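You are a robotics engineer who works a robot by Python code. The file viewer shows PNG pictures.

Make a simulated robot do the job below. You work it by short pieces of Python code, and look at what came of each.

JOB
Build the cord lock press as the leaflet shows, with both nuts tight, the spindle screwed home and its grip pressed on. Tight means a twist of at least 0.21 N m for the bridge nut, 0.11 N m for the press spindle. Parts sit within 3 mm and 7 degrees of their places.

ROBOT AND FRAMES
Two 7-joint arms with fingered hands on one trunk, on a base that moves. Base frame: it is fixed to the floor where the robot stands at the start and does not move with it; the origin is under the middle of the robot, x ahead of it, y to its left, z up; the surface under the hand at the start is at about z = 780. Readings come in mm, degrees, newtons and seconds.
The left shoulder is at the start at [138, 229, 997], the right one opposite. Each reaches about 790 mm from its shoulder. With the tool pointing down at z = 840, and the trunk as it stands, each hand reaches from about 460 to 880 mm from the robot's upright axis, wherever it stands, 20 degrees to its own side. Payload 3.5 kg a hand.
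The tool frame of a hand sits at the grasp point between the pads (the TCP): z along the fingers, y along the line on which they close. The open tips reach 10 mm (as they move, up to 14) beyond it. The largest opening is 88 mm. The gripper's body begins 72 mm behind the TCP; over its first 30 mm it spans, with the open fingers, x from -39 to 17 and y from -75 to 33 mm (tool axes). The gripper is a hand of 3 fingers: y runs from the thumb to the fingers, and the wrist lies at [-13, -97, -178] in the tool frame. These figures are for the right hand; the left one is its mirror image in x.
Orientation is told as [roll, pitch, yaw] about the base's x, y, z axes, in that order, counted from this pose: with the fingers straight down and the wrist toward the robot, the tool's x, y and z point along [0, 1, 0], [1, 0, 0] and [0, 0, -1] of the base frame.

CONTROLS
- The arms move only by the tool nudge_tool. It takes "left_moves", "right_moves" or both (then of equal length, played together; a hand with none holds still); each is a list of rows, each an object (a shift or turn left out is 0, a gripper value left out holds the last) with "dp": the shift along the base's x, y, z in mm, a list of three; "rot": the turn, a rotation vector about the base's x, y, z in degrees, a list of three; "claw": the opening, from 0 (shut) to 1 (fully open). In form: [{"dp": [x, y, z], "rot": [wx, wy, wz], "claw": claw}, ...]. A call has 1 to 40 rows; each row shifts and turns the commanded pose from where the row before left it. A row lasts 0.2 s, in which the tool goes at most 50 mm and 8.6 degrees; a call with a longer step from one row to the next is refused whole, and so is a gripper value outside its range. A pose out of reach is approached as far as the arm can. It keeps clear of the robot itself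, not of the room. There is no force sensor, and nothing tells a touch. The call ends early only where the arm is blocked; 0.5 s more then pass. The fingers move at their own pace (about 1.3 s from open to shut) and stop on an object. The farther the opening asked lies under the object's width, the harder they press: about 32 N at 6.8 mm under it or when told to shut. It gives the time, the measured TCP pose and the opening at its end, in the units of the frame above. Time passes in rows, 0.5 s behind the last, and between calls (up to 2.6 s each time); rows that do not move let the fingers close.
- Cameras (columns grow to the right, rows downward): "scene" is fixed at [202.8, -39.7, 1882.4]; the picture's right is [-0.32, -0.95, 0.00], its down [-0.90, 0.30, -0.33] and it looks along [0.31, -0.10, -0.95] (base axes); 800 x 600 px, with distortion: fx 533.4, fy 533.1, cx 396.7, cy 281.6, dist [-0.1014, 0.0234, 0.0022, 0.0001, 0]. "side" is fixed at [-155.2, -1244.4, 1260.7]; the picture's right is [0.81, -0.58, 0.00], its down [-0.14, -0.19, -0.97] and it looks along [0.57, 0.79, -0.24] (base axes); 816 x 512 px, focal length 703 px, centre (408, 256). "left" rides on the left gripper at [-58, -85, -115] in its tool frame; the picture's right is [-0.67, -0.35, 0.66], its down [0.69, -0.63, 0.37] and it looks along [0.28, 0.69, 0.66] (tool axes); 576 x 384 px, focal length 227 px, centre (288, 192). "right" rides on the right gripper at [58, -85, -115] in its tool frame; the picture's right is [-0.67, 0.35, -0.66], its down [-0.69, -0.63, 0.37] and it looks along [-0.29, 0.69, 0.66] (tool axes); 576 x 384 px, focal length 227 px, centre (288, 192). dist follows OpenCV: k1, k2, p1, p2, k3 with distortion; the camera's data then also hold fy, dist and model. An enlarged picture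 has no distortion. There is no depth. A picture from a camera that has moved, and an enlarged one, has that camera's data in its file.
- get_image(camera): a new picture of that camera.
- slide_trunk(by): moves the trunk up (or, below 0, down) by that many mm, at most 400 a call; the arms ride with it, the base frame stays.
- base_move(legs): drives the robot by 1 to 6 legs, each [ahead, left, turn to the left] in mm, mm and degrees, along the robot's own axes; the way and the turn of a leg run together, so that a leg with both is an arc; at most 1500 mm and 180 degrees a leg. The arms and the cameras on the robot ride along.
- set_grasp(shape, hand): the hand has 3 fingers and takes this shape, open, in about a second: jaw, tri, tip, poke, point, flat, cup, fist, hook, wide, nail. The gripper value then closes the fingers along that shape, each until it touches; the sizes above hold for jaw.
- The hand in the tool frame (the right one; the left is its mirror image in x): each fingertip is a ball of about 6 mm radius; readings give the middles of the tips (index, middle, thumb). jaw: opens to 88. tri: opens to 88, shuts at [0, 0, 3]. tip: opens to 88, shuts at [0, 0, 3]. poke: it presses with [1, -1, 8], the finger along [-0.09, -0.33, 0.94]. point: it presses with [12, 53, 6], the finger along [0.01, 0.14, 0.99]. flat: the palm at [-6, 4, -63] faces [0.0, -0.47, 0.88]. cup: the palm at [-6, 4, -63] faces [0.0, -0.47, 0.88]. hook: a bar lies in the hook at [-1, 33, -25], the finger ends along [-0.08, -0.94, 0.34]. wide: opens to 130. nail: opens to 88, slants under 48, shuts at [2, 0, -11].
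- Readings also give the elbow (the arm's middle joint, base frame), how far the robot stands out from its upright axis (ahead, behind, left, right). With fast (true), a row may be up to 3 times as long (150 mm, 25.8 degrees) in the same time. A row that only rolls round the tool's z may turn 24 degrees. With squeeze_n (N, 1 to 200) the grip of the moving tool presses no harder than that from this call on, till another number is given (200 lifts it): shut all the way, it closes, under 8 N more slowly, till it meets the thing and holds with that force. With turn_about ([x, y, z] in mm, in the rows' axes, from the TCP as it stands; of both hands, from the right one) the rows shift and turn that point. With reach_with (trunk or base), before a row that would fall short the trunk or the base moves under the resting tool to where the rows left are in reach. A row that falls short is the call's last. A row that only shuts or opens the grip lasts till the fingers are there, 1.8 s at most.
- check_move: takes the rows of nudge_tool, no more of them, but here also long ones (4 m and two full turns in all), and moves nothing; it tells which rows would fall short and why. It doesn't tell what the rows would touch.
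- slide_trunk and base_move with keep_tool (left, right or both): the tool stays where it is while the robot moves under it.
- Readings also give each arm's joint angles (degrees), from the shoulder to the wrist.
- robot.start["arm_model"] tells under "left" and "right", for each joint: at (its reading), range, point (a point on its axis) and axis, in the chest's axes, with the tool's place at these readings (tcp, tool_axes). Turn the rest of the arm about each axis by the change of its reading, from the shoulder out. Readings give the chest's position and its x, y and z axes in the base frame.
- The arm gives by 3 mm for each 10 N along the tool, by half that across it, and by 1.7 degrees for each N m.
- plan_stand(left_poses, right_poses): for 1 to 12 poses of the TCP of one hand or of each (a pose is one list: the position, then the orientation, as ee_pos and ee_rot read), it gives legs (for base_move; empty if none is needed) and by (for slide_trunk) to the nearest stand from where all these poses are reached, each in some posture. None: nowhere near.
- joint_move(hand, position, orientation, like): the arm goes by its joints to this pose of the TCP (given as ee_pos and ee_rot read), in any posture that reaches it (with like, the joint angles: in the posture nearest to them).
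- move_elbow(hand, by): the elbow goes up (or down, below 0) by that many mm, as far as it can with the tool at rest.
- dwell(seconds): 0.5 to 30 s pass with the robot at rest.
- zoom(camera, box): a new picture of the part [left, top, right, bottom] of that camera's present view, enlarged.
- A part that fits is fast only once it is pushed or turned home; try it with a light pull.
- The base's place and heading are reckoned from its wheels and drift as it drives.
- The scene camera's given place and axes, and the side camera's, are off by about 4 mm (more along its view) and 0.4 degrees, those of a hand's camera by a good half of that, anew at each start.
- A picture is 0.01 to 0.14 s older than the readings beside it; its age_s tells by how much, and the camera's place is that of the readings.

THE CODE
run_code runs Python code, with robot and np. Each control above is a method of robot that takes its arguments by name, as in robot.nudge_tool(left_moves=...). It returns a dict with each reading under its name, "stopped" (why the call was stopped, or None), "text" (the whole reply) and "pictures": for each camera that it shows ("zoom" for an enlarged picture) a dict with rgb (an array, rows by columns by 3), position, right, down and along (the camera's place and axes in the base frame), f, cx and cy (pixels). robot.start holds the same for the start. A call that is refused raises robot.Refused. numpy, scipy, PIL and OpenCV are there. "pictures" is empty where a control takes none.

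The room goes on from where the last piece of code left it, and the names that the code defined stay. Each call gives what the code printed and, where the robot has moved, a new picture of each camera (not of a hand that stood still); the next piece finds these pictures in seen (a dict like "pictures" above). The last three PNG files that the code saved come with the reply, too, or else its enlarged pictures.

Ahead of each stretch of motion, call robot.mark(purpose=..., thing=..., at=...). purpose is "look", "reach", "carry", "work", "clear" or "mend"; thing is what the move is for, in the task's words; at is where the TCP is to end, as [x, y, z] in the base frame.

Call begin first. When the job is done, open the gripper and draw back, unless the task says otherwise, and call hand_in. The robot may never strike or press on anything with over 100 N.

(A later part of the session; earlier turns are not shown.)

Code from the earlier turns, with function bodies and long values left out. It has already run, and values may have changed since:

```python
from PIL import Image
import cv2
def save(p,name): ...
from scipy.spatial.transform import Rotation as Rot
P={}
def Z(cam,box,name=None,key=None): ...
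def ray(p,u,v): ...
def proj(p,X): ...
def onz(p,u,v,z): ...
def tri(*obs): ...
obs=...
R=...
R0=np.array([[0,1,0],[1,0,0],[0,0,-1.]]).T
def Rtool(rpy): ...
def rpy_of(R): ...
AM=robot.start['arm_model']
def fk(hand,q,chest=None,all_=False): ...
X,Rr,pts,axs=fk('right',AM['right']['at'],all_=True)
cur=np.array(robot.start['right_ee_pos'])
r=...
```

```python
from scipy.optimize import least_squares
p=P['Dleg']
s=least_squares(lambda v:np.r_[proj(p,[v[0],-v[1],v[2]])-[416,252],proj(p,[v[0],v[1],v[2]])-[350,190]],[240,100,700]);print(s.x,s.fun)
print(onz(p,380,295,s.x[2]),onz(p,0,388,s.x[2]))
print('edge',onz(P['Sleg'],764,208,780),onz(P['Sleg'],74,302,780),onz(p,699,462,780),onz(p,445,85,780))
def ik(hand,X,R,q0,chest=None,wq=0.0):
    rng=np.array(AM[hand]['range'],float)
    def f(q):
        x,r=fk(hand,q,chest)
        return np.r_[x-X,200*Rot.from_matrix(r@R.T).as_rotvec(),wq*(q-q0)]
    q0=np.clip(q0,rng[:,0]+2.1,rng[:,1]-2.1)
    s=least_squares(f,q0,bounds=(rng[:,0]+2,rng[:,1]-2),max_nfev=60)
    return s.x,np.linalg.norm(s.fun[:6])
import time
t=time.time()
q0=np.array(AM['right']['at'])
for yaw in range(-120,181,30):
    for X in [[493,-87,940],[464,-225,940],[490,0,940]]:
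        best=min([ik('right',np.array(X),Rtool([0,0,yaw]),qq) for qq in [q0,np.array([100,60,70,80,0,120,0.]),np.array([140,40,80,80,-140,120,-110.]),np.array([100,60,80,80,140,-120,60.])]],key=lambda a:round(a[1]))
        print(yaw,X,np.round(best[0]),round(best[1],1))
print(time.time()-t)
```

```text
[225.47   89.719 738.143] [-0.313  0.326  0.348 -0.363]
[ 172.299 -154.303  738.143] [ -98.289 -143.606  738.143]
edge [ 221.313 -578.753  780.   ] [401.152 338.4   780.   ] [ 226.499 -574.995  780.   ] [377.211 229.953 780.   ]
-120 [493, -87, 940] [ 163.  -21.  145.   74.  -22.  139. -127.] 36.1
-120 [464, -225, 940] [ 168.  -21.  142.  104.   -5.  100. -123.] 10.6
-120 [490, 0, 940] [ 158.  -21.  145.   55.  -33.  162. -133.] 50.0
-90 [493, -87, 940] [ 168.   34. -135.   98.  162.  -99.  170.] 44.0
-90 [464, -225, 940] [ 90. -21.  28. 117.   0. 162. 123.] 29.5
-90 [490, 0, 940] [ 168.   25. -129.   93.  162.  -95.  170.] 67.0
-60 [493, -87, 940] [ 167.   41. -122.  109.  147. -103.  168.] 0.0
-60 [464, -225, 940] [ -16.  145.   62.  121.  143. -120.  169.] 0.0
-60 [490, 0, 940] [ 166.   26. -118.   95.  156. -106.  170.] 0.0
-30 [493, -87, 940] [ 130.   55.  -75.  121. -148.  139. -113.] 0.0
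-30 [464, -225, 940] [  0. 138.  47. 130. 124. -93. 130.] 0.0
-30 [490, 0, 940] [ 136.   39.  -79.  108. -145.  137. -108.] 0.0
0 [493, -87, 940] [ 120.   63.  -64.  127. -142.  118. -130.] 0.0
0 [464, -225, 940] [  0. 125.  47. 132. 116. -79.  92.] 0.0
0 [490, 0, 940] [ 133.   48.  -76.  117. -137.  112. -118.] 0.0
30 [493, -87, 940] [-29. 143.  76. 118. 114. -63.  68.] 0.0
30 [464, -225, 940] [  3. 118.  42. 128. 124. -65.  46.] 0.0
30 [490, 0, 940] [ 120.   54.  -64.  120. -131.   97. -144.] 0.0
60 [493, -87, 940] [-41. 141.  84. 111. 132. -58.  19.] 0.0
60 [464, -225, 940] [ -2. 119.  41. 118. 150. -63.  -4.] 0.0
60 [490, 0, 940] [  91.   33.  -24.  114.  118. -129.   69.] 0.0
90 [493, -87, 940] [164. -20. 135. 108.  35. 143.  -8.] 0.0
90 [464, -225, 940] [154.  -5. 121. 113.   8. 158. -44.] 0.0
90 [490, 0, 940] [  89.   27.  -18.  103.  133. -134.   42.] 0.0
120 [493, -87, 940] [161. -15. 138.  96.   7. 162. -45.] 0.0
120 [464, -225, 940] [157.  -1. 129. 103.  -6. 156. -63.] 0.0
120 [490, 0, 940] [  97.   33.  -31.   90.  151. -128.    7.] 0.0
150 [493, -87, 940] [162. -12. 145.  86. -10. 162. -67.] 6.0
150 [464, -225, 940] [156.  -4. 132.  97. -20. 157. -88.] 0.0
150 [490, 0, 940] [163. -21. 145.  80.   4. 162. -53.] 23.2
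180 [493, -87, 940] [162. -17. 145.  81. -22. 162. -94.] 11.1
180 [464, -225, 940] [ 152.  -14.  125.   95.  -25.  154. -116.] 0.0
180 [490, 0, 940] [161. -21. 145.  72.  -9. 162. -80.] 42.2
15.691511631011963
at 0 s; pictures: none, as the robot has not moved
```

```python
def rotm(a,t):
    K=np.array([[0,-a[2],a[1]],[a[2],0,-a[0]],[-a[1],a[0],0]]);return np.eye(3)+np.sin(t)*K+(1-np.cos(t))*K@K
MM={h:dict(ax=np.array(AM[h]['axis'])/np.linalg.norm(AM[h]['axis'],axis=1)[:,None],pt=np.array(AM[h]['point']),at=np.array(AM[h]['at']),rng=np.array(AM[h]['range'],float),tcp=np.array(AM[h]['tcp']),ta=np.array(AM[h]['tool_axes']).T) for h in AM}
CH0=(np.array(robot.start['chest position']),np.array(robot.start['chest axes']))
def fk(hand,q,chest=None):
    m=MM[hand];cp,ca=chest or CH0
    Rm=ca.T.copy();t=cp.copy();pts=np.zeros((7,3));axs=np.zeros((7,3))
    for i in range(7):
        pts[i]=Rm@m['pt'][i]+t;axs[i]=Rm@m['ax'][i]
        r=rotm(m['ax'][i],np.radians(q[i]-m['at'][i]));t=Rm@(m['pt'][i]-r@m['pt'][i])+t;Rm=Rm@r
    return Rm@m['tcp']+t,Rm@m['ta'],pts,axs
def ik(hand,X,R,q0,chest=None,opt=0.0,n=40):
    rng=MM[hand]['rng'];q=np.array(q0,float)
    for it in range(n):
        x,r,pts,axs=fk(hand,q,chest)
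        e=np.r_[X-x,200*cv2.Rodrigues(R@r.T)[0].ravel()]
        J=np.vstack([np.cross(axs,x-pts).T,200*axs.T])
        Ji=J.T@np.linalg.inv(J@J.T+25*np.eye(6));dq=np.degrees(Ji@e)
        if opt and it<n-6:
            g=np.exp(-(q-rng[:,0])/12)-np.exp(-(rng[:,1]-q)/12)
            nv=np.linalg.svd(J)[2][-1];dq+=np.clip(opt*(nv@g),-6,6)*nv
        m=np.abs(dq).max()
        if m>20:dq*=20/m
        q=np.clip(q+dq,rng[:,0],rng[:,1])
        if m<0.01:break
    x,r,pts,axs=fk(hand,q,chest)
    err=np.linalg.norm(np.r_[X-x,200*cv2.Rodrigues(R@r.T)[0].ravel()])
    return q,err,min((q-rng[:,0]).min(),(rng[:,1]-q).min()),pts[3]
def chest_at(x,y,h,dz=0):
    Rz=Rot.from_euler('z',h,degrees=True).as_matrix();return (Rz@CH0[0]+[x,y,dz],(Rz@CH0[1].T).T)
seeds={'A-':[10,120,55,110,130,-90,90],'A+':[10,120,55,110,-130,90,-110],'B-':[120,50,-60,100,130,-90,90],'B+':[120,50,-60,100,-130,100,-110],'C+':[150,0,120,100,0,140,0]}
keys={'sprB':[812,-494,815,-15],'sprA':[848,-331,815,0],'pin':[548,-388,815,-11],'pu3':[517,-545,825,-11],'holeL':[487,-114,820,-11],'holeR':[471,-196,820,-11],'slot':[437,-148,850,-11],'topL':[493,-87,990,0],'topR':[464,-225,990,0],'topR45':[464,-225,990,45],'topR90':[464,-225,940,90],'topR-45':[464,-225,940,-45],'topL90':[493,-87,940,90],'mid':[478,-156,1020,0]}
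for st in [(20,-120,0,0),(20,-120,0,80)]:
    ch=chest_at(*st);print(st)
    for k,v in keys.items():
        out=[]
        for s in ['A-','B-','B+']:
            q,e,mg,el=ik('right',np.array(v[:3]),Rtool([0,0,v[3]]),seeds[s],ch,opt=20)
            out.append(f"{s} {np.round(q).astype(int)} e{e:.0f} m{mg:.0f} ez{el[2]:.0f}")
        print(k,' | '.join(out))
```

```text
(20, -120, 0, 0)
sprB A- [-60 147  59  45 123 -48  43] e151 m0 ez1053 | B- [ 97  56 -60  44  86 -72  48] e0 m42 ez973 | B+ [ 111   58  -98   45 -102   57 -164] e0 m8 ez1021
sprA A- [-62 147  72  44 115 -52  45] e296 m0 ez1050 | B- [106  33 -60  24  87 -68  34] e0 m22 ez979 | B+ [ 113   35  -96   24  -94   59 -172] e28 m0 ez1000
pin A- [-33 130  51 125  84 -66 106] e0 m17 ez1107 | B- [ 92  92 -67 133  85 -88 108] e0 m11 ez1029 | B+ [ 101   93  -78  133 -145   85 -121] e0 m11 ez1043
pu3 A- [  1  87  30 122  92 -86  69] e0 m22 ez955 | B- [ 83 121 -71 126  88 -53  68] e0 m18 ez1084 | B+ [  79  121  -67  126 -119   52 -139] e0 m18 ez1087
holeL A- [ -46  147   84  124  104 -103  157] e192 m0 ez1106 | B- [ 138   37 -100  123  104  -98  158] e0 m14 ez1128 | B+ [ 137   38  -99  123 -136   99  -83] e0 m21 ez1124
holeR A- [-47 147  82 132 100 -99 150] e85 m0 ez1103 | B- [ 133   54  -98  138  100 -103  158] e0 m6 ez1114 | B+ [ 136   53 -102  138 -141   99  -83] e0 m6 ez1127
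slot A- [ -38  147   85  133  112 -102  159] e131 m0 ez1132 | B- [ 149   43 -102  136  110  -95  162] e0 m8 ez1179 | B+ [ 138   44  -92  136 -136  108  -83] e0 m8 ez1138
topL A- [-25 147  88 108 125 -97 123] e162 m0 ez1166 | B- [ 141   43  -75  110  126 -116  136] e0 m29 ez1155 | B+ [ 142   44  -77  110 -129  113 -120] e0 m28 ez1162
topR A- [-21 144  84 123 127 -95 113] e0 m3 ez1171 | B- [ 136   71  -69  132  131 -115  130] e0 m12 ez1138 | B+ [ 135   71  -68  132 -126  116 -127] e0 m12 ez1135
topR45 A- [-21 135  78 120 133 -66  45] e0 m12 ez1148 | B- [110  77 -44 129 129 -95  68] e0 m15 ez1064 | B+ [ 127   83  -65  129  -99   81 -166] e0 m6 ez1106
topR90 A- [-46 137  90 111 155 -69 -16] e0 m9 ez1104 | B- [ 89  67 -31 120 143 -98  17] e0 m21 ez979 | B+ [  97   71  -42  117  -90   90 -172] e181 m0 ez1011
topR-45 A- [ -19  147   74  120  143 -114  168] e74 m0 ez1176 | B- [ 165   53 -112  126  140 -106  169] e0 m3 ez1233 | B+ [ 146   56  -90  127 -127  131  -88] e0 m17 ez1173
topL90 A- [-44 147  91  98 149 -61  -8] e112 m0 ez1115 | B- [103  42 -44 105 128 -96  25] e0 m36 ez984 | B+ [ 117   51  -64  103  -90   77 -172] e138 m0 ez1056
mid A- [-21 147  88 111 131 -99 116] e73 m0 ez1176 | B- [ 142   57  -71  118  133 -119  133] e0 m26 ez1163 | B+ [ 142   57  -72  118 -127  118 -127] e0 m26 ez1164
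(20, -120, 0, 80)
sprB A- [-66 147  56  38 127 -39  39] e221 m0 ez1112 | B- [ 91  52 -61  42  82 -62  46] e0 m40 ez1016 | B+ [ 102   54  -94   42 -104   49 -160] e0 m12 ez1055
sprA A- [-66 147  67  47 110 -41  49] e317 m0 ez1116 | B- [103  26 -74  11  99 -54  24] e0 m9 ez1025 | B+ [ 105   28  -90   14  -95   52 -172] e38 m0 ez1028
pin A- [-46 137  48 123  64 -59 119] e0 m10 ez1168 | B- [ 81  87 -72 131  68 -82 112] e0 m13 ez1071 | B+ [  96   88  -90  131 -158   77 -109] e0 m6 ez1100
pu3 A- [  2  83  15 122  76 -75  69] e0 m22 ez1006 | B- [ 70 114 -73 125  65 -44  81] e0 m19 ez1145 | B+ [  68  114  -71  125 -137   44 -121] e0 m19 ez1146
holeL A- [ -59  147   81  127   93 -107  168] e238 m0 ez1146 | B- [ 123   33 -100  121   93 -104  165] e0 m7 ez1127 | B+ [ 135   29 -112  121 -141   88  -68] e0 m23 ez1181
holeR A- [ -61  147   78  133   85 -102  159] e128 m0 ez1137 | B- [ 111   49  -94  137   89 -115  165] e0 m7 ez1090 | B+ [ 137   41 -120  136 -149   86  -62] e0 m8 ez1198
slot A- [ -53  147   81  136   99 -109  172] e176 m0 ez1165 | B- [ 141   34 -111  136   95  -92  172] e4 m0 ez1216 | B+ [ 138   35 -108  136 -141   95  -64] e0 m8 ez1205
topL A- [-35 147  87 116 113 -94 133] e174 m0 ez1222 | B- [ 135   42  -82  117  114 -108  141] e0 m27 ez1208 | B+ [ 138   42  -85  117 -132  104 -106] e0 m27 ez1219
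topR A- [-31 146  82 132 111 -89 122] e0 m1 ez1228 | B- [ 127   70  -75  141  115 -109  135] e0 m3 ez1186 | B+ [ 129   70  -76  141 -134  108 -114] e0 m3 ez1191
topR45 A- [-27 135  71 129 114 -53  50] e0 m12 ez1215 | B- [ 96  76 -44 137 113 -88  69] e0 m7 ez1098 | B+ [ 116   83  -68  138 -110   72 -157] e0 m6 ez1156
topR90 A- [-47 138  76 117 148 -52 -27] e0 m9 ez1178 | B- [ 78  66 -34 125 130 -89  10] e0 m19 ez1016 | B+ [  92   74  -53  123  -90   75 -172] e175 m0 ez1076
topR-45 A- [ -28  147   71  126  129 -106  172] e86 m0 ez1233 | B- [ 164   43 -123  131  125  -86  171] e0 m1 ez1311 | B+ [ 139   52  -96  132 -131  121  -73] e0 m12 ez1222
topL90 A- [-50 147  84 104 139 -48 -12] e120 m0 ez1176 | B- [ 93  42 -48 110 117 -89  20] e0 m34 ez1015 | B+ [ 114   52  -75  109  -90   62 -172] e122 m0 ez1118
mid A- [-30 147  87 121 118 -94 125] e77 m0 ez1233 | B- [ 136   56  -77  128  120 -110  138] e0 m16 ez1216 | B+ [ 136   56  -78  128 -131  110 -113] e0 m16 ez1219
at 0 s; pictures: none, as the robot has not moved
```

```python
def RL(yaw,lean=0):
    # lean>0: the hand's body leans to the right (seen along the closing axis), about tool y
    return Rot.from_euler('z',yaw,degrees=True).as_matrix()@Rot.from_euler('x',lean,degrees=True).as_matrix()@R0
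print(RL(0,35)@np.array([0,0,-100]))
def scan(X,yaws,lean,hand='right',seed='B-'):
    for y in yaws:
        q,e,mg,el=ik(hand,np.array(X,float),RL(y,lean),seeds[seed],None,opt=20)
        print('  ',X,'yaw',y,'lean',lean,np.round(q).astype(int),f'e{e:.0f} m{mg:.0f}',np.round(el))
for X in [[812,-494,820],[848,-331,820],[815,-271,800],[766,-498,800]]:
    scan(X,[-30,-60,-80],40)
for X in [[803,-409,797],[744,-441,797],[768,-255,792]]:
    scan(X,[-10,-25],0)
for X in [[493,-87,980],[493,-87,815],[464,-225,980],[464,-225,815]]:
    scan(X,[-30,0,30],40)
for X in [[493,-87,940],[464,-225,940],[478,-156,975]]:
    scan(X,[-45,-20,60,90,120],0)
```

```text
[  0.    -57.358  81.915]
   [812, -494, 820] yaw -30 lean 40 [ 85  60 -42  27 117 -57  29] e46 m25 [ 381. -418.  941.]
   [812, -494, 820] yaw -60 lean 40 [ 87  66 -59  44  76 -46  94] e0 m42 [ 372. -432.  956.]
   [812, -494, 820] yaw -80 lean 40 [ 91  62 -64  47  62 -63 131] e0 m41 [ 386. -414.  960.]
   [848, -331, 820] yaw -30 lean 40 [ 92  50 -48  32  96 -48  51] e0 m30 [ 416. -362.  945.]
   [848, -331, 820] yaw -60 lean 40 [ 94  53 -63  52  61 -60 123] e0 m49 [ 412. -372.  953.]
   [848, -331, 820] yaw -80 lean 40 [ 97  44 -62  44  55 -79 146] e0 m26 [ 431. -328.  950.]
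   [815, -271, 800] yaw -30 lean 40 [ 86  57 -55  60  79 -46  82] e0 m58 [ 391. -402.  931.]
   [815, -271, 800] yaw -60 lean 40 [ 89  53 -59  69  55 -73 139] e0 m33 [ 404. -381.  931.]
   [815, -271, 800] yaw -80 lean 40 [ 84  36 -36  60  39 -99 152] e0 m20 [ 419. -317.  882.]
   [766, -498, 800] yaw -30 lean 40 [ 78  66 -39  34 118 -54  28] e0 m32 [ 355. -446.  933.]
   [766, -498, 800] yaw -60 lean 40 [ 79  77 -60  64  70 -45 109] e0 m62 [ 325. -476.  960.]
   [766, -498, 800] yaw -80 lean 40 [ 81  72 -59  67  59 -68 142] e0 m30 [ 343. -460.  952.]
   [803, -409, 797] yaw -10 lean 0 [ 98  49 -55  24  91 -65  23] e0 m22 [ 423. -350.  969.]
   [803, -409, 797] yaw -25 lean 0 [100  49 -63  28  85 -68  48] e0 m26 [ 424. -348.  971.]
   [744, -441, 797] yaw -10 lean 0 [ 87  69 -56  58  92 -67  39] e0 m56 [ 359. -446.  965.]
   [744, -441, 797] yaw -25 lean 0 [ 91  69 -63  60  86 -72  63] e0 m58 [ 365. -440.  975.]
   [768, -255, 792] yaw -10 lean 0 [ 96  54 -65  65  82 -76  68] e0 m63 [ 411. -375.  965.]
   [768, -255, 792] yaw -25 lean 0 [101  52 -72  63  82 -83  89] e0 m61 [ 420. -358.  978.]
   [493, -87, 980] yaw -30 lean 40 [134  78 -79 141  97 -94 171] e0 m1 [ 325. -432. 1123.]
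   [493, -87, 980] yaw 0 lean 40 [100  84 -46 134 101 -70 117] e0 m10 [ 311. -477. 1042.]
   [493, -87, 980] yaw 30 lean 40 [ 87  76 -34 118 129 -71  68] e0 m26 [ 334. -468.  994.]
   [493, -87, 815] yaw -30 lean 40 [  47   25  -23  144   62 -141  146] e5 m0 [ 293. -322.  723.]
   [493, -87, 815] yaw 0 lean 40 [ 69  76 -49 139  62 -62 121] e0 m5 [ 309. -485.  937.]
   [493, -87, 815] yaw 30 lean 40 [ 67  73 -42 123 106 -51  55] e0 m21 [ 311. -481.  922.]
   [464, -225, 980] yaw -30 lean 40 [ 92 119 -41 144 102 -67 133] e22 m0 [ 145. -513. 1091.]
   [464, -225, 980] yaw 0 lean 40 [ 92 122 -53 134 132 -44  65] e0 m10 [ 132. -513. 1091.]
   [464, -225, 980] yaw 30 lean 40 [ 52 107 -12 114 163 -67  29] e0 m1 [ 196. -520. 1056.]
   [464, -225, 815] yaw -30 lean 40 [ 58 111 -50 144  43 -59 161] e98 m0 [ 185. -521. 1060.]
   [464, -225, 815] yaw 0 lean 40 [ 53 115 -49 140  67 -14  91] e0 m4 [ 175. -517. 1074.]
   [464, -225, 815] yaw 30 lean 40 [ 28  91  -9 120 138 -53  20] e0 m24 [ 199. -533.  960.]
   [493, -87, 940] yaw -45 lean 0 [ 160   49 -111  115  137 -107  164] e0 m8 [ 337. -285. 1217.]
   [493, -87, 940] yaw -20 lean 0 [ 142   60  -89  124  124 -113  148] e0 m20 [ 367. -349. 1156.]
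   [493, -87, 940] yaw 60 lean 0 [ 98  68 -42 120 122 -90  44] e0 m24 [ 373. -429. 1008.]
   [493, -87, 940] yaw 90 lean 0 [  93   59  -35  108  140 -102   14] e0 m24 [ 393. -405.  973.]
   [493, -87, 940] yaw 120 lean 0 [  97   53  -38   96  161 -119   -7] e0 m3 [ 413. -372.  976.]
   [464, -225, 940] yaw -45 lean 0 [ 153   81 -105  134  133 -121  163] e0 m9 [ 290. -433. 1160.]
   [464, -225, 940] yaw -20 lean 0 [ 126   91  -73  139  124 -117  134] e0 m5 [ 281. -477. 1098.]
   [464, -225, 940] yaw 60 lean 0 [ 72  97 -22 123 140 -82  16] e0 m21 [ 240. -515. 1029.]
   [464, -225, 940] yaw 90 lean 0 [  72   80  -16  112  157 -108    1] e0 m7 [ 298. -494.  974.]
   [464, -225, 940] yaw 120 lean 0 [  98   84  -51  103  164 -116  -29] e68 m0 [ 312. -478. 1035.]
   [478, -156, 975] yaw -45 lean 0 [ 160   65 -106  123  140 -118  163] e0 m9 [ 311. -365. 1204.]
   [478, -156, 975] yaw -20 lean 0 [ 140   75  -82  129  130 -120  142] e0 m15 [ 326. -416. 1143.]
   [478, -156, 975] yaw 60 lean 0 [ 94  81 -34 120 136 -93  35] e0 m24 [ 321. -474. 1025.]
   [478, -156, 975] yaw 90 lean 0 [  90   70  -27  109  154 -109   12] e0 m10 [ 356. -449.  992.]
   [478, -156, 975] yaw 120 lean 0 [ 102   69  -45   98  164 -119  -14] e51 m0 [ 370. -429. 1026.]
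at 0 s; pictures: none, as the robot has not moved
```

```python
Z('side',[300,40,470,180],'a.png','Dhand');Z('scene',[540,190,690,320],'b.png','Shand');Z('right',[200,110,420,340],'c.png','R0hand')
def tips(r,h):
    R=Rtool(r[h+'_ee_rot']);return np.array(r[h+'_ee_pos'])+np.array(r[h+'_fingertips'])@R.T
for k in ['Dhand','Shand','R0hand']:
    print(k,[proj(P[k],t).round(1) for t in tips(robot.start,'right')])
print([proj(P['Dhand'],t).round(1) for t in tips(robot.start,'left')])
```

```text
Dhand [array([474.1, 453.1]), array([496.1, 460.9]), array([271.4, 469.7])]
Shand [array([139.5, 175.6]), array([173.8, 163.6]), array([276. , 429.5])]
R0hand [array([267.5, 124.4]), array([283.6, 143.7]), array([177.1, 322.4])]
[array([154.7, 384.9]), array([145.1, 385.1]), array([-16.2, 391.9])]
at 0 s; pictures: a.png, b.png, c.png
```

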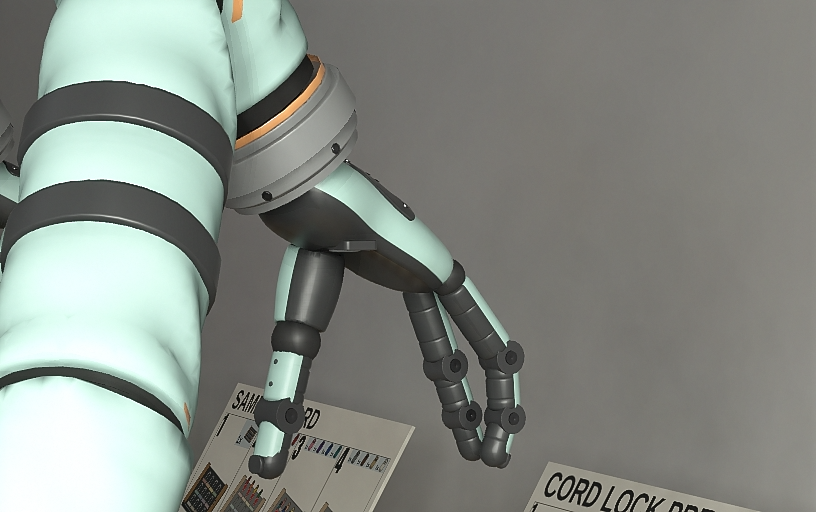

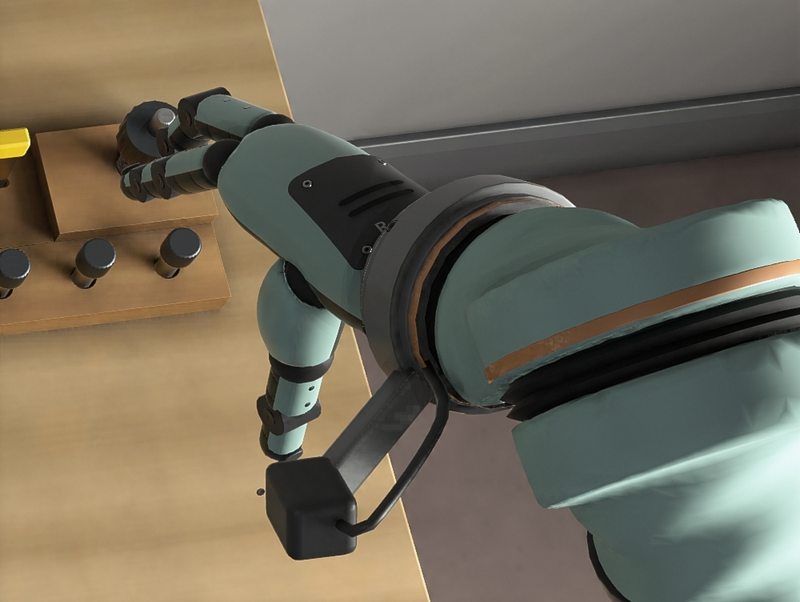

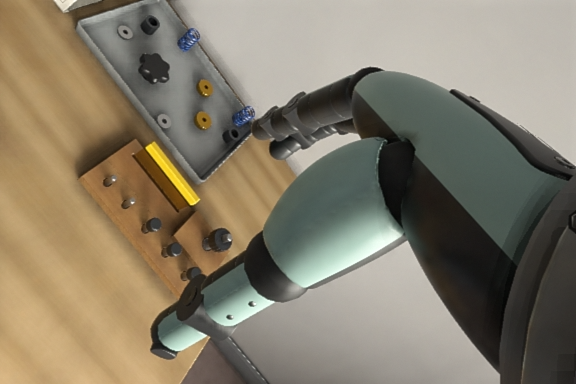

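```python
qa=np.array(robot.start['right_joint angles'])
for X,yaw,lean in [([530,-375,930],-11.5,12)]:
    q,e,mg,el=ik('right',np.array(X,float),RL(yaw,lean),seeds['B-'],None,opt=20);print(q,e,mg,el,rpy_of(RL(yaw,lean)))
    for s in np.linspace(0,1,11):
        x,r,pts,_=fk('right',qa+(q-qa)*s);print(x.round(),rpy_of(r).round(),pts[3].round())
qb=q
scan([548,-388,815],[-11.5,10],12);scan([487,-114,815],[-11.5,10],12);scan([540,-424,815],[-11.5,10],-18);scan([471,-196,815],[-11.5,10],-18)
scan([500,250,1000],[-45],0,'left');scan([689,72,805],[-11.5],0,'left');scan([454,121,805],[-11.5],0,'left');scan([478,-156,812],[-11.5],0,'left');scan([478,-156,965],[-11.5],0,'left')
print(robot.check_move(left_moves=[{'dp':[33,240,-141],'rot':[0,0,-45]}])['text'])
```

```text
[ 92.321 115.824 -59.243 118.113 113.106 -67.546  67.655] 2.1629088888896777e-09 25.886850992796724 [ 162.1   -517.421 1079.186] [ 12.    0.  -11.5]
[ 396. -392. 1147.] [-0. -0. -0.] [ 171. -510. 1090.]
[ 414. -383. 1129.] [ 1.  2. -3.] [ 173. -509. 1091.]
[ 432. -376. 1110.] [ 2.  3. -5.] [ 174. -509. 1092.]
[ 450. -372. 1090.] [ 3.  3. -7.] [ 175. -509. 1092.]
[ 467. -370. 1069.] [ 4.  4. -9.] [ 174. -509. 1093.]
[ 482. -370. 1048.] [  5.   3. -10.] [ 174. -510. 1092.]
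[ 496. -372. 1025.] [  6.   3. -12.] [ 172. -511. 1091.]
[ 509. -374. 1002.] [  7.   2. -12.] [ 170. -512. 1089.]
[ 518. -376.  978.] [  9.   2. -13.] [ 168. -514. 1087.]
[ 526. -376.  954.] [ 10.   1. -12.] [ 165. -515. 1083.]
[ 530. -375.  930.] [ 12.   0. -12.] [ 162. -517. 1079.]
   [548, -388, 815] yaw -11.5 lean 12 [ 75 111 -62 118  91 -46  69] e0 m26 [ 186. -521. 1061.]
   [548, -388, 815] yaw 10 lean 12 [ 68 110 -57 109 121 -42  21] e0 m35 [ 191. -521. 1056.]
   [487, -114, 815] yaw -11.5 lean 12 [ 105   70  -76  140   86 -101  145] e0 m4 [ 372. -428. 1021.]
   [487, -114, 815] yaw 10 lean 12 [ 90  75 -62 139  82 -84 109] e0 m5 [ 343. -461.  989.]
   [540, -424, 815] yaw -11.5 lean -18 [ 87 104 -70 122  81 -82  81] e0 m22 [ 219. -518. 1047.]
   [540, -424, 815] yaw 10 lean -18 [ 76 111 -63 121  80 -57  50] e0 m23 [ 187. -520. 1061.]
   [471, -196, 815] yaw -11.5 lean -18 [ 125   69  -98  139  105 -118  143] e0 m5 [ 371. -404. 1086.]
   [471, -196, 815] yaw 10 lean -18 [ 105   77  -77  144   91 -112  114] e7 m0 [ 345. -454. 1032.]
   [500, 250, 1000] yaw -45 lean 0 [ 91  95 -33 113 140 -92  32] e0 m24 [ 255.  506. 1050.]
   [689, 72, 805] yaw -11.5 lean 0 [101  47 -68  86  82 -81  77] e0 m58 [429. 337. 971.]
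   [454, 121, 805] yaw -11.5 lean 0 [  99   71  -71  144   86 -100  120] e7 m0 [ 366.  439. 1006.]
   [478, -156, 812] yaw -11.5 lean 0 [ 125   17  -84   98   94 -100  131] e0 m40 [ 432.  154. 1042.]
   [478, -156, 965] yaw -11.5 lean 0 [ 137   22  -71   90  114 -111  123] e0 m33 [ 409.  161. 1117.]
every row is in reach
left fingertips at the last pose, as now bent (base frame): [[530.0, 212.0, 999.0], [541.0, 222.0, 998.0], [464.0, 286.0, 1000.0]]
at 0 s; pictures: scene, side
```

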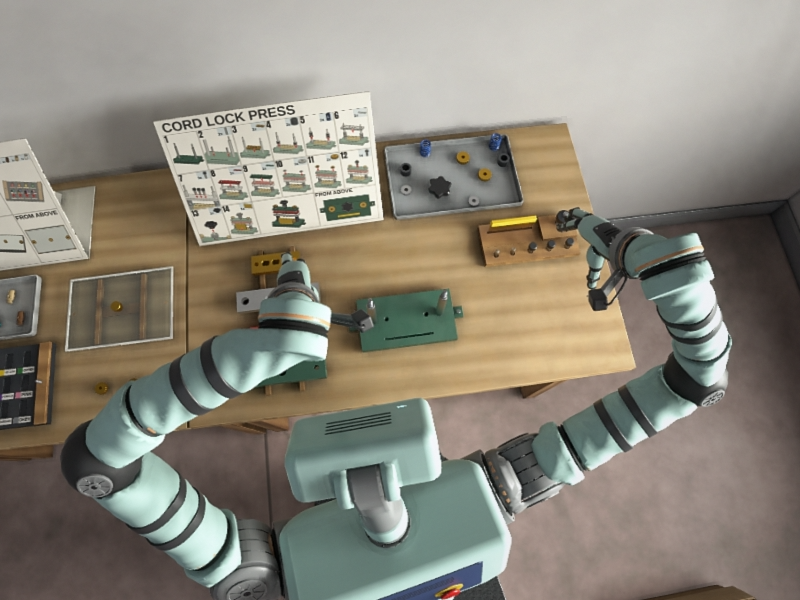

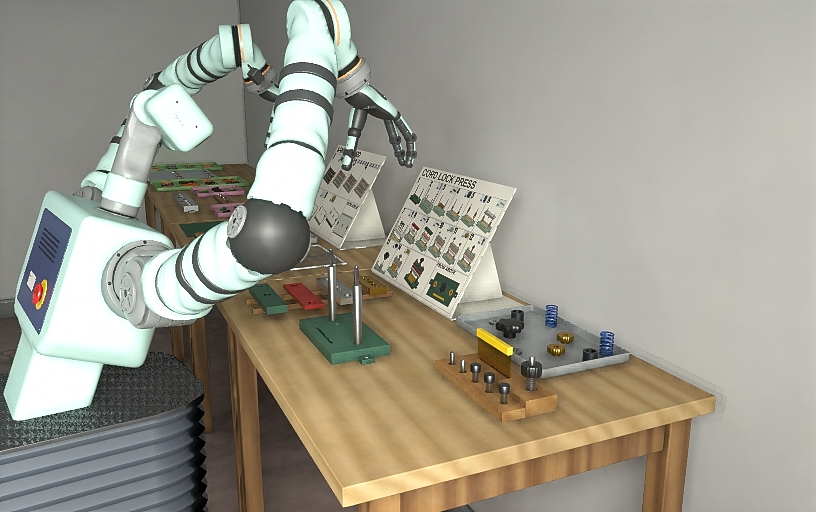

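```python
from PIL import ImageDraw
SZ={'scene':(800,600),'side':(816,512),'left':(576,384),'right':(576,384)}
FULL=dict(robot.start['pictures']); EP=0
def refresh():
    global FULL
    for c in SZ: FULL[c]=robot.get_image(camera=c)['pictures'][c]
def snap(cam,X,z=6.0,key=None):
    W,H=SZ[cam];f=FULL[cam]
    if (np.array(X)-f['position'])@f['along']<20: return None
    u,v=proj(f,X)
    if not(0<u<W and 0<v<H): return None
    w,h=W/z,H/z
    l=min(max(u-w/2,0),W-w);t=min(max(v-h/2,0),H-h)
    p=Z(cam,[l,t,l+w,t+h],None,key);p['ep']=EP
    return p
F={k:tri(*[(P[a],u,v) for a,u,v in o])[0] for k,o in obs.items()}
F['scrL']=np.array([497,-42,792.]);F['scrR']=onz(P['Sbase'],688,277,793)
T={}
def snapall(cam,names):
    for n in names:
        p=snap(cam,F[n])
        if p is not None: T[(cam,EP,n)]=p
def sheet(items,name,half=60,scale=1.5,cols=6):
    # items: (picture,(u,v),label[,polylines])
    S=int(2*half*scale);rows=(len(items)+cols-1)//cols
    im=Image.new('RGB',(S*cols,S*rows))
    for i,it in enumerate(items):
        p,(u,v),lab=it[:3]
        M=np.array([[scale,0,S/2-scale*u],[0,scale,S/2-scale*v]])
        t=cv2.warpAffine(p['rgb'],M,(S,S),flags=cv2.INTER_CUBIC)
        t=np.ascontiguousarray(t)
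        if len(it)>3:
            for pl in it[3]:
                q=(np.array(pl)*scale+M[:,2])
                for a in q: cv2.circle(t,(int(round(a[0]*16)),int(round(a[1]*16))),10,(255,0,0),-1,cv2.LINE_AA,4)
        t=Image.fromarray(t);d=ImageDraw.Draw(t)
        d.line([S/2-4,S/2,S/2+4,S/2],fill=(255,0,255));d.line([S/2,S/2-4,S/2,S/2+4],fill=(255,0,255));d.text((2,2),lab,fill=(255,255,0))
        im.paste(t,((i%cols)*S,(i//cols)*S))
    im.save(name)
names=['postL','postR','holeL','holeR','cFL','cBL','cBR','cFR','scrR','pin1','pin2','pu1','pu2','spin','nutA','nutB','wasA','wasB','slvA','slvB']
t=time.time()
for c in SZ: snapall(c,names)
print(time.time()-t,len(T))
sheet([(p,proj(p,F[k[2]]),k[0]+' '+k[2]) for k,p in T.items() if k[0] in('scene','side')],'a.png',cols=8,half=50,scale=1.6)
sheet([(p,proj(p,F[k[2]]),k[0]+' '+k[2]) for k,p in T.items() if k[0] in('left','right')],'b.png',cols=8,half=50,scale=1.6)
```

```text
56.569891929626465 70
at 0 s; pictures: a.png, b.png
```

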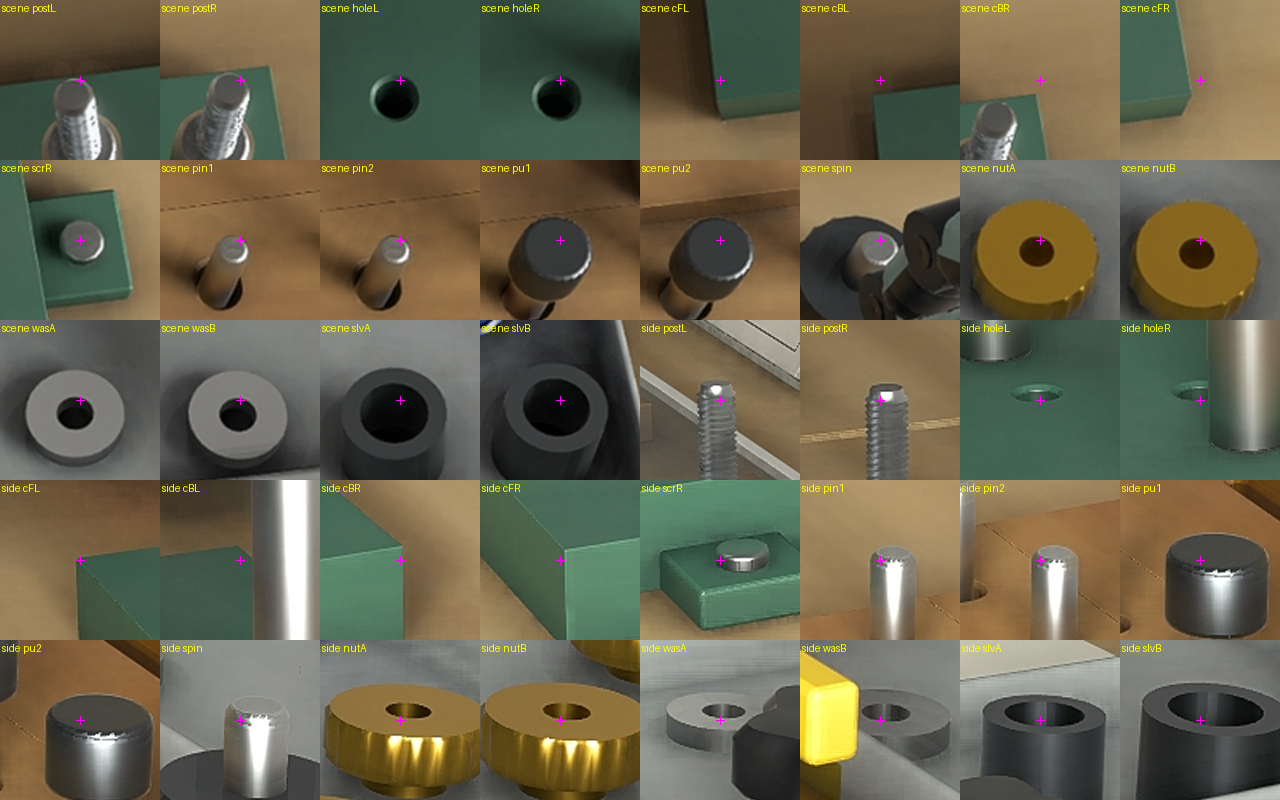

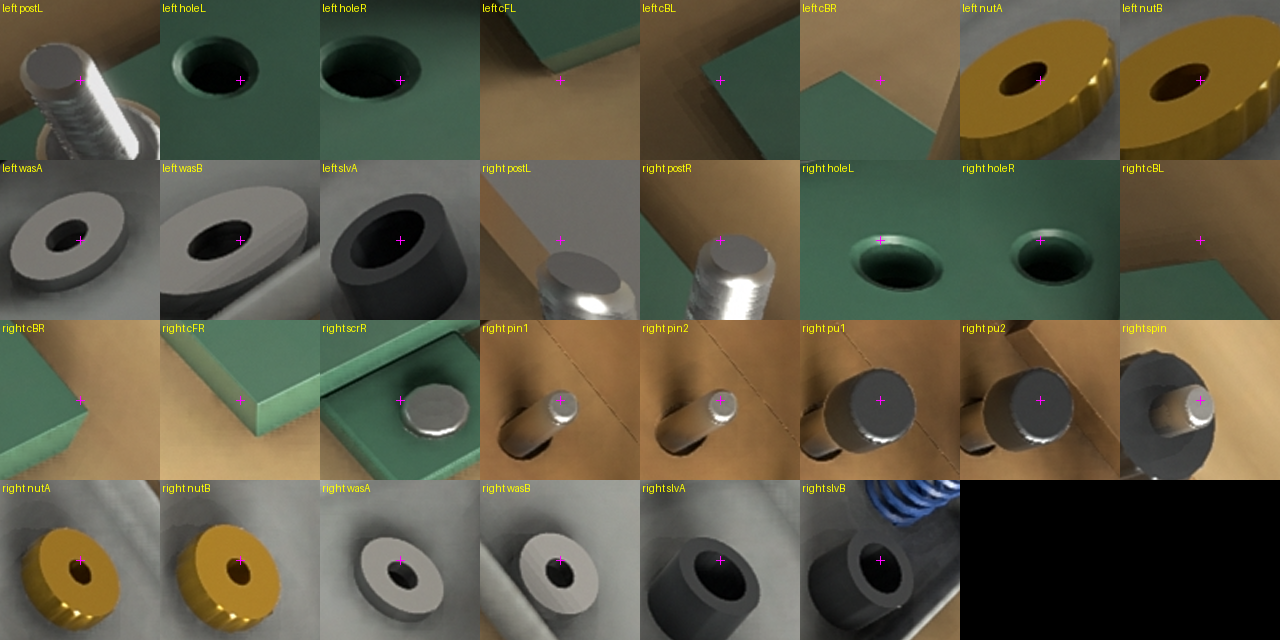

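```python
SH={}
_sheet=sheet
def sheet(items,name,half=50,scale=1.6,cols=8):
    cols=min(cols,len(items));_sheet(items,name,half,scale,cols);SH[name]=(items,half,scale,cols)
def unsheet(name,sx,sy):
    items,half,scale,cols=SH[name];S=int(2*half*scale);i=int(sy//S)*cols+int(sx//S)
    it=items[i];return it[0],it[1][0]+(sx%S-S/2)/scale,it[1][1]+(sy%S-S/2)/scale,it[2].split()[-1]
SH['a.png']=([(p,proj(p,F[k[2]]),k[0]+' '+k[2]) for k,p in T.items() if k[0] in('scene','side')],50,1.6,8)
SH['b.png']=([(p,proj(p,F[k[2]]),k[0]+' '+k[2]) for k,p in T.items() if k[0] in('left','right')],50,1.6,8)
OB=[]
def add(name,pts,sig=1.0):
    for sx,sy in pts:
        p,u,v,n=unsheet(name,sx,sy);OB.append(dict(p=p,u=u,v=v,n=n,sig=sig))
add('a.png',[(74,97),(229,91),(394.5,98),(556,97.5),(719,106),(873,96),(1036,94),(1190,92),(82,240),(233,249),(395,249),(555,247),(716,247),(877,247),(1036.5,251.5),(1196.5,253),(75,413),(238,414),(394,412),(556,408),
(716,384),(887,387),(1037,393),(1197,391),(78,559),(235,547),(403,546),(566,549),(742,549),(893,551),(1054,551),(1217,548),(99,709),(256,704),(408,710),(567,711),(723,711),(886,711),(1044,713),(1215,709)])
add('b.png',[(52,67),(215,67),(369,70),(546,63),(701,65),(841,71),(1023,78),(1180,82),(66.5,235.5),(220,239),(388,238),(584,272),(739,256),(896,264),(1052,258),(1214,259),(87,410),(257,404),(436,408),(564,405),(724,405),(883,404),(1044,404),(1202,403),(80,572),(238,571),(402,576),(559,573),(720,576),(880,568)])
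CAL={c:np.zeros(6) for c in SZ};VN={}
def cor(p,cal=None,vn=None):
    c=p['cam'];d=(cal or CAL)[c]
    A=np.array([p['right'],p['down'],p['along']]).T
    pos=p['position']+A@d[:3];A2=A@cv2.Rodrigues(np.radians(d[3:]))[0]
    e=(VN if vn is None else vn).get((c,p.get('ep')))
    if e is not None:
        Re=cv2.Rodrigues(np.radians(e[3:]))[0];piv=p['position']+A@TCPc[c]
        pos=piv+Re@(pos-piv)+e[:3];A2=Re@A2
    q=dict(p);q.update(position=pos,right=A2[:,0],down=A2[:,1],along=A2[:,2]);return q
TCPc={}
for c in ['left','right']:
    p=robot.start['pictures'][c];A=np.array([p['right'],p['down'],p['along']]).T;TCPc[c]=A.T@(np.array(robot.start[c+'_ee_pos'])-p['position'])
print(TCPc)
def bundle(sp=0.3,sr=0.08,extra=None,verbose=True):
    global CAL,VN
    ns=sorted({o['n'] for o in OB});vs=sorted({(o['p']['cam'],o['p']['ep']) for o in OB if o['p']['cam'] in TCPc});cs=list(SZ)
    x0=np.r_[np.concatenate([CAL[c] for c in cs]),np.concatenate([VN.get(v,np.zeros(6)) for v in vs]),np.concatenate([F[n] for n in ns])]
    groups={}
    for i,o in enumerate(OB): groups.setdefault((o['p']['cam'],o['p']['ep'] if o['p']['cam'] in TCPc else id(o['p'])*0),[]).append(o)
    G=[]
    for k,os_ in groups.items():
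        G.append((os_[0]['p'],np.array([ns.index(o['n']) for o in os_]),np.array([[(o['u']-o['p']['cx'])/o['p']['f'],(o['v']-o['p']['cy'])/o['p']['f']] for o in os_]),np.array([o['p']['f']/o['sig'] for o in os_]),os_))
    def un(x):
        cal={c:x[6*i:6*i+6] for i,c in enumerate(cs)};vn={v:x[24+6*i:30+6*i] for i,v in enumerate(vs)}
        return cal,vn,x[24+6*len(vs):].reshape(-1,3)
    def res(x):
        cal,vn,X=un(x);r=[]
        for p,ix,xy,w,_ in G:
            q=cor(p,cal,vn);d=X[ix]-q['position'];z=d@q['along']
            r.append(((np.c_[d@q['right']/z,d@q['down']/z]-xy)*w[:,None]).ravel())
        for c in cs: r.append(cal[c]/(np.array([3,3,6,.3,.3,.3]) if c not in TCPc else np.array([1.7,1.7,3,.2,.2,.2])))
        for v in vs: r.append(vn[v]/np.array([sp]*3+[sr]*3))
        if extra: r.append(extra(dict(zip(ns,X))))
        return np.concatenate(r)
    s=least_squares(res,x0,loss='soft_l1',f_scale=2.0)
    CAL,VN,X=un(s.x)
    for n,x in zip(ns,X):F[n]=x
    cov=np.linalg.pinv(s.jac.T@s.jac);sd=np.sqrt(np.diag(cov))
    if verbose:
        for i,c in enumerate(cs):print(c,CAL[c].round(2),sd[6*i:6*i+6].round(2))
        for v in vs[-8:]:print(v,VN[v].round(2))
        k=0
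        for p,ix,xy,w,os_ in G:
            r=s.fun[k:k+2*len(ix)].reshape(-1,2);k+=2*len(ix)
            print(p['cam'],p['ep'],'rms',r.std().round(2),[(o['n'],a.round(1).tolist()) for o,a in zip(os_,r) if np.abs(a).max()>2.5])
        for i,n in enumerate(ns):print(n,F[n].round(2),sd[24+6*len(vs)+3*i:][:3].round(2))
def flat(X):
    g=[n for n in ['holeL','holeR','cFL','cBL','cBR','cFR'] if n in X];z=np.array([X[n][2] for n in g])
    r=list((z-z.mean())/0.1)+[(X['postL'][2]-X['postR'][2])/0.05]
    for a,b in [('nutA','nutB'),('wasA','wasB'),('slvA','slvB'),('pu1','pu2'),('pin1','pin2')]: r.append((X[a][2]-X[b][2])/0.1)
    # posts are upright and in line with the holes, about one middle
    r+=list((X['postL']+X['postR']-X['holeL']-X['holeR'])[:2]/0.1)
    return np.array(r)
bundle(extra=flat)
```

```text
{'left': array([  5.715,  28.909, 152.069]), 'right': array([ -5.046,  26.968, 152.687])}
scene [-0.32 -0.68  1.82  0.23  0.05 -0.03] [1.84 1.68 2.97 0.08 0.09 0.1 ]
side [-1.65  2.17 -1.74 -0.15  0.2  -0.06] [2.31 2.09 4.6  0.07 0.1  0.07]
left [ 0.87  0.35 -0.72 -0.15  0.06 -0.04] [1.38 1.29 1.87 0.11 0.11 0.11]
right [ 0.95 -1.38 -0.63  0.13  0.07 -0.05] [1.27 1.35 1.71 0.11 0.09 0.1 ]
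('left', 0) [-0.02 -0.01 -0.02  0.    0.01  0.02]
('right', 0) [ 0.03  0.01  0.04 -0.   -0.01  0.01]
scene 0 rms 0.42 []
side 0 rms 0.54 []
left 0 rms 0.35 []
right 0 rms 0.37 []
cBL [549.89 -67.57 798.36] [1.93 1.52 2.56]
cBR [ 511.28 -263.48  798.35] [1.77 1.34 2.56]
cFL [441.6  -46.49 798.35] [1.72 1.52 2.56]
cFR [ 403.61 -242.17  798.36] [1.6  1.29 2.55]
holeL [ 489.87 -114.68  798.36] [1.75 1.39 2.56]
holeR [ 473.24 -197.27  798.36] [1.69 1.3  2.56]
nutA [ 808.45 -411.17  797.43] [2.64 1.78 2.65]
nutB [ 749.26 -442.95  797.42] [2.43 1.78 2.65]
pin1 [ 552.72 -389.45  815.67] [1.85 1.52 2.5 ]
pin2 [ 545.4  -425.84  815.68] [1.83 1.58 2.5 ]
postL [495.29 -87.16 942.65] [1.77 1.42 2.1 ]
postR [ 467.82 -224.79  942.65] [1.68 1.29 2.1 ]
pu1 [ 537.64 -465.83  823.78] [1.81 1.66 2.46]
pu2 [ 529.59 -507.08  823.79] [1.8  1.76 2.46]
scrR [ 460.   -265.85  788.96] [1.68 1.33 2.59]
slvA [ 820.83 -272.1   802.58] [2.7  1.63 2.64]
slvB [ 772.57 -500.65  802.56] [2.52 1.94 2.64]
spin [ 573.86 -551.59  857.09] [1.91 1.9  2.37]
wasA [ 772.83 -256.36  787.53] [2.54 1.57 2.67]
wasB [ 696.11 -395.09  787.54] [2.26 1.64 2.67]
at 0 s; pictures: none, as the robot has not moved
```

```python
LAST=robot.start
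CMD={h:[np.array(LAST[h+'_ee_pos']),Rtool(LAST[h+'_ee_rot'])] for h in ['left','right']}
LOG={0:robot.start}
def after(r,show=('left','right')):
    global LAST,EP
    LAST=r;EP+=1;LOG[EP]={k:v for k,v in r.items() if k!='pictures'}
    refresh()
    print('EP',EP,'t',r['t'],'stopped',r['stopped'])
    for h in show:
        R=Rtool(r[h+'_ee_rot'])
        print(h,np.array(r[h+'_ee_pos']),np.array(r[h+'_ee_rot']),'err',(np.array(r[h+'_ee_pos'])-CMD[h][0]).round(2),np.degrees(cv2.Rodrigues(R@CMD[h][1].T)[0].ravel()).round(2),'w',r[h+'_grip_width'],'\n   tips',r[h+'_fingertips'],'q',r[h+'_joint angles'])
    return r
robot.mark(purpose='reach',thing='dowel pin',at=[552,-389,811])
r=robot.set_grasp(shape='tip',hand='right');print(r['text'])
X=np.array([545.,-385,900]);
r=robot.joint_move(hand='right',position=list(X),orientation=[12,0,-11.5],like=[float(a) for a in qb])
CMD['right']=[X,Rtool([12,0,-11.5])]
after(r);print(r['text'])
```

```text
t: 0.9
left_ee_pos: [466.9, 10.7, 1140.8]
left_ee_rot: [0.1, 0.1, 0.0]
left_grip_width: 88.0
left_shape: jaw
left_fingertips: [[-5.1, 48.5, 1.7], [9.7, 50.5, 3.0], [-0.4, -49.5, 0.9]]
left_joint angles: [161.9, 51.3, -81.8, 93.1, 145.7, -119.0, 117.0]
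left_elbow: [317.0, 293.1, 1233.6]
right_ee_pos: [400.2, -394.3, 1144.5]
right_ee_rot: [0.1, 0.1, 0.0]
right_grip_width: 87.9
right_shape: tip
right_fingertips: [[0.9, 48.7, 1.5], [-8.6, -2.8, -34.8], [0.4, -49.4, 1.1]]
right_joint angles: [14.6, 111.2, 69.0, 96.5, 162.7, -144.7, 87.0]
right_elbow: [168.5, -509.1, 1091.2]
trunk travel left (down, up): [-75.0, 380.0]
robot x, y, heading: [1.7, 0.5, -0.0]
stands out: [531.0, 244.0, 349.0, 577.0]
chest position: [85.0, -0.6, 978.4]
chest axes: [[0.9284, 0.0005, -0.3716], [0.0, 1.0, 0.0014], [0.3716, -0.0013, 0.9284]]
EP 1 t 4.2 stopped None
left [ 468.5    8.8 1143.9] [ 0.1 -0.1  0.1] err [ 1.3 -1.5  2.7] [ 0.  -0.2  0.1] w 88.0 
   tips [[-5.1, 48.5, 1.7], [9.7, 50.5, 3.0], [-0.4, -49.5, 0.9]] q [160.2, 51.4, -81.7, 94.2, 144.2, -117.7, 116.9]
right [ 546.3 -385.6  901. ] [ 12.1  -0.2 -11.4] err [ 1.3 -0.6  1. ] [ 0.06 -0.22  0.1 ] w 87.9 
   tips [[-0.5, 48.1, 1.9], [-7.4, -2.6, -39.3], [0.4, -49.4, 1.1]] q [-44.4, 108.5, 70.8, 109.3, 105.7, -62.3, 65.8]
t: 4.2
left_ee_pos: [468.5, 8.8, 1143.9]
left_ee_rot: [0.1, -0.1, 0.1]
left_grip_width: 88.0
left_shape: jaw
left_fingertips: [[-5.1, 48.5, 1.7], [9.7, 50.5, 3.0], [-0.4, -49.5, 0.9]]
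left_joint angles: [160.2, 51.4, -81.7, 94.2, 144.2, -117.7, 116.9]
left_elbow: [314.3, 293.0, 1241.8]
right_ee_pos: [546.3, -385.6, 901.0]
right_ee_rot: [12.1, -0.2, -11.4]
right_grip_width: 87.9
right_shape: tip
right_fingertips: [[-0.5, 48.1, 1.9], [-7.4, -2.6, -39.3], [0.4, -49.4, 1.1]]
right_joint angles: [-44.4, 108.5, 70.8, 109.3, 105.7, -62.3, 65.8]
right_elbow: [169.3, -518.8, 1072.6]
trunk travel left (down, up): [-83.0, 371.0]
robot x, y, heading: [1.8, 0.5, -0.0]
stands out: [605.0, 243.0, 349.0, 594.0]
chest position: [82.2, -1.4, 987.7]
chest axes: [[0.9335, 0.0006, -0.3585], [0.0, 1.0, 0.0016], [0.3585, -0.0015, 0.9335]]
at 4 s; pictures: scene, right, side
```

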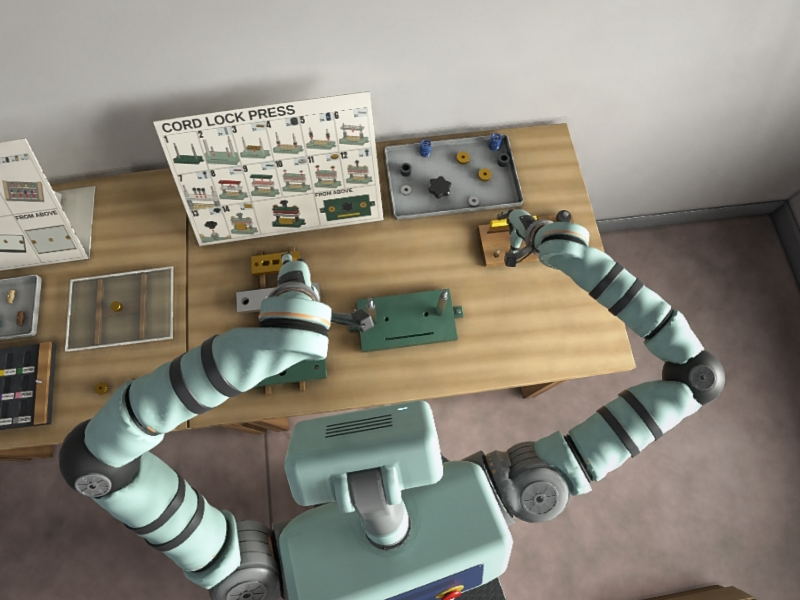

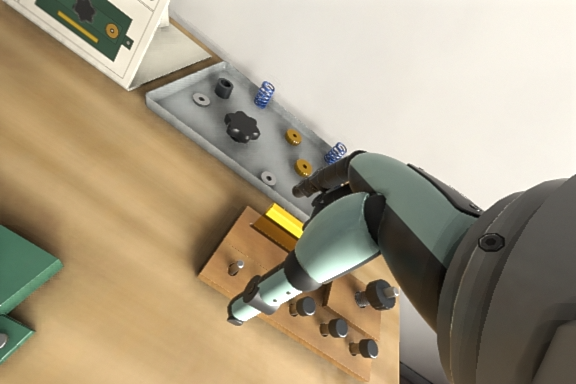

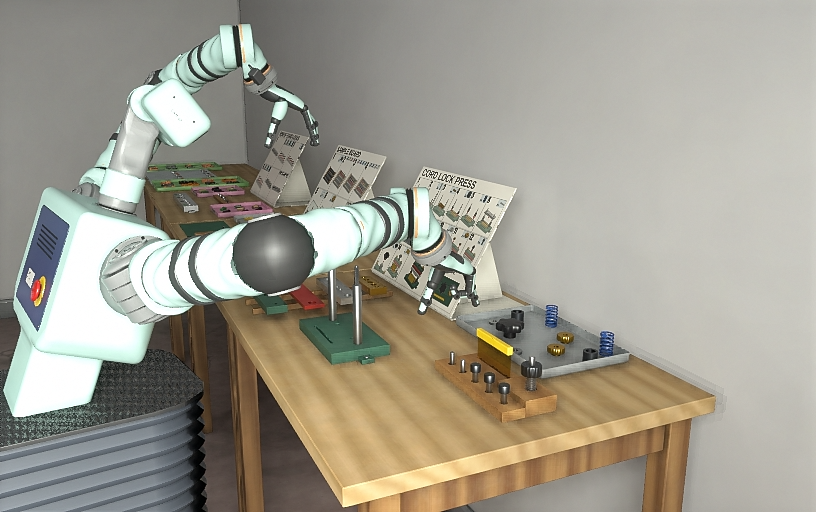

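```python
def cproj(p,X): return proj(cor(p),X)
def snap(cam,X,z=6.0,key=None):
    W,H=SZ[cam];f=dict(FULL[cam]);f['cam']=cam;f['ep']=EP;f=cor(f)
    if (np.array(X)-f['position'])@f['along']<20: return None
    u,v=proj(f,X)
    if not(0<u<W and 0<v<H): return None
    w,h=W/z,H/z
    l=min(max(u-w/2,0),W-w);t=min(max(v-h/2,0),H-h)
    p=Z(cam,[l,t,l+w,t+h],None,key);p['ep']=EP
    return p
F['pu3']=F['pu2']*2-F['pu1']
def look(cam,names,name='a.png',half=80,scale=1.2,cols=6):
    snapall(cam,names)
    sheet([(T[(cam,EP,n)],cproj(T[(cam,EP,n)],F[n]),cam+' '+n) for n in names if (cam,EP,n) in T],name,half,scale,cols)
look('right',['cBR','pin1','pu1','pu2','pu3','spin','nutA','nutB','wasA','wasB','slvA'])
cur=CMD['right'][0]
for X,ln in [([490,-115,811],12),([473,-197,811],-18)]:
    print(robot.check_move(right_moves=[{'dp':list(np.array([X[0],X[1],980])-cur),'rot':list(Rot.from_matrix(RL(-11.5,ln)@CMD['right'][1].T).as_rotvec(degrees=True))},{'dp':[0,0,X[2]-980]}])['text'])
```

```text
every row is in reach
right fingertips at the last pose, as now bent (base frame): [[538.0, -124.0, 809.0], [484.0, -130.0, 847.0], [441.0, -105.0, 810.0]]
every row is in reach
right fingertips at the last pose, as now bent (base frame): [[521.0, -207.0, 809.0], [471.0, -192.0, 851.0], [424.0, -187.0, 810.0]]
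at 4 s; pictures: scene, side, a.png
```

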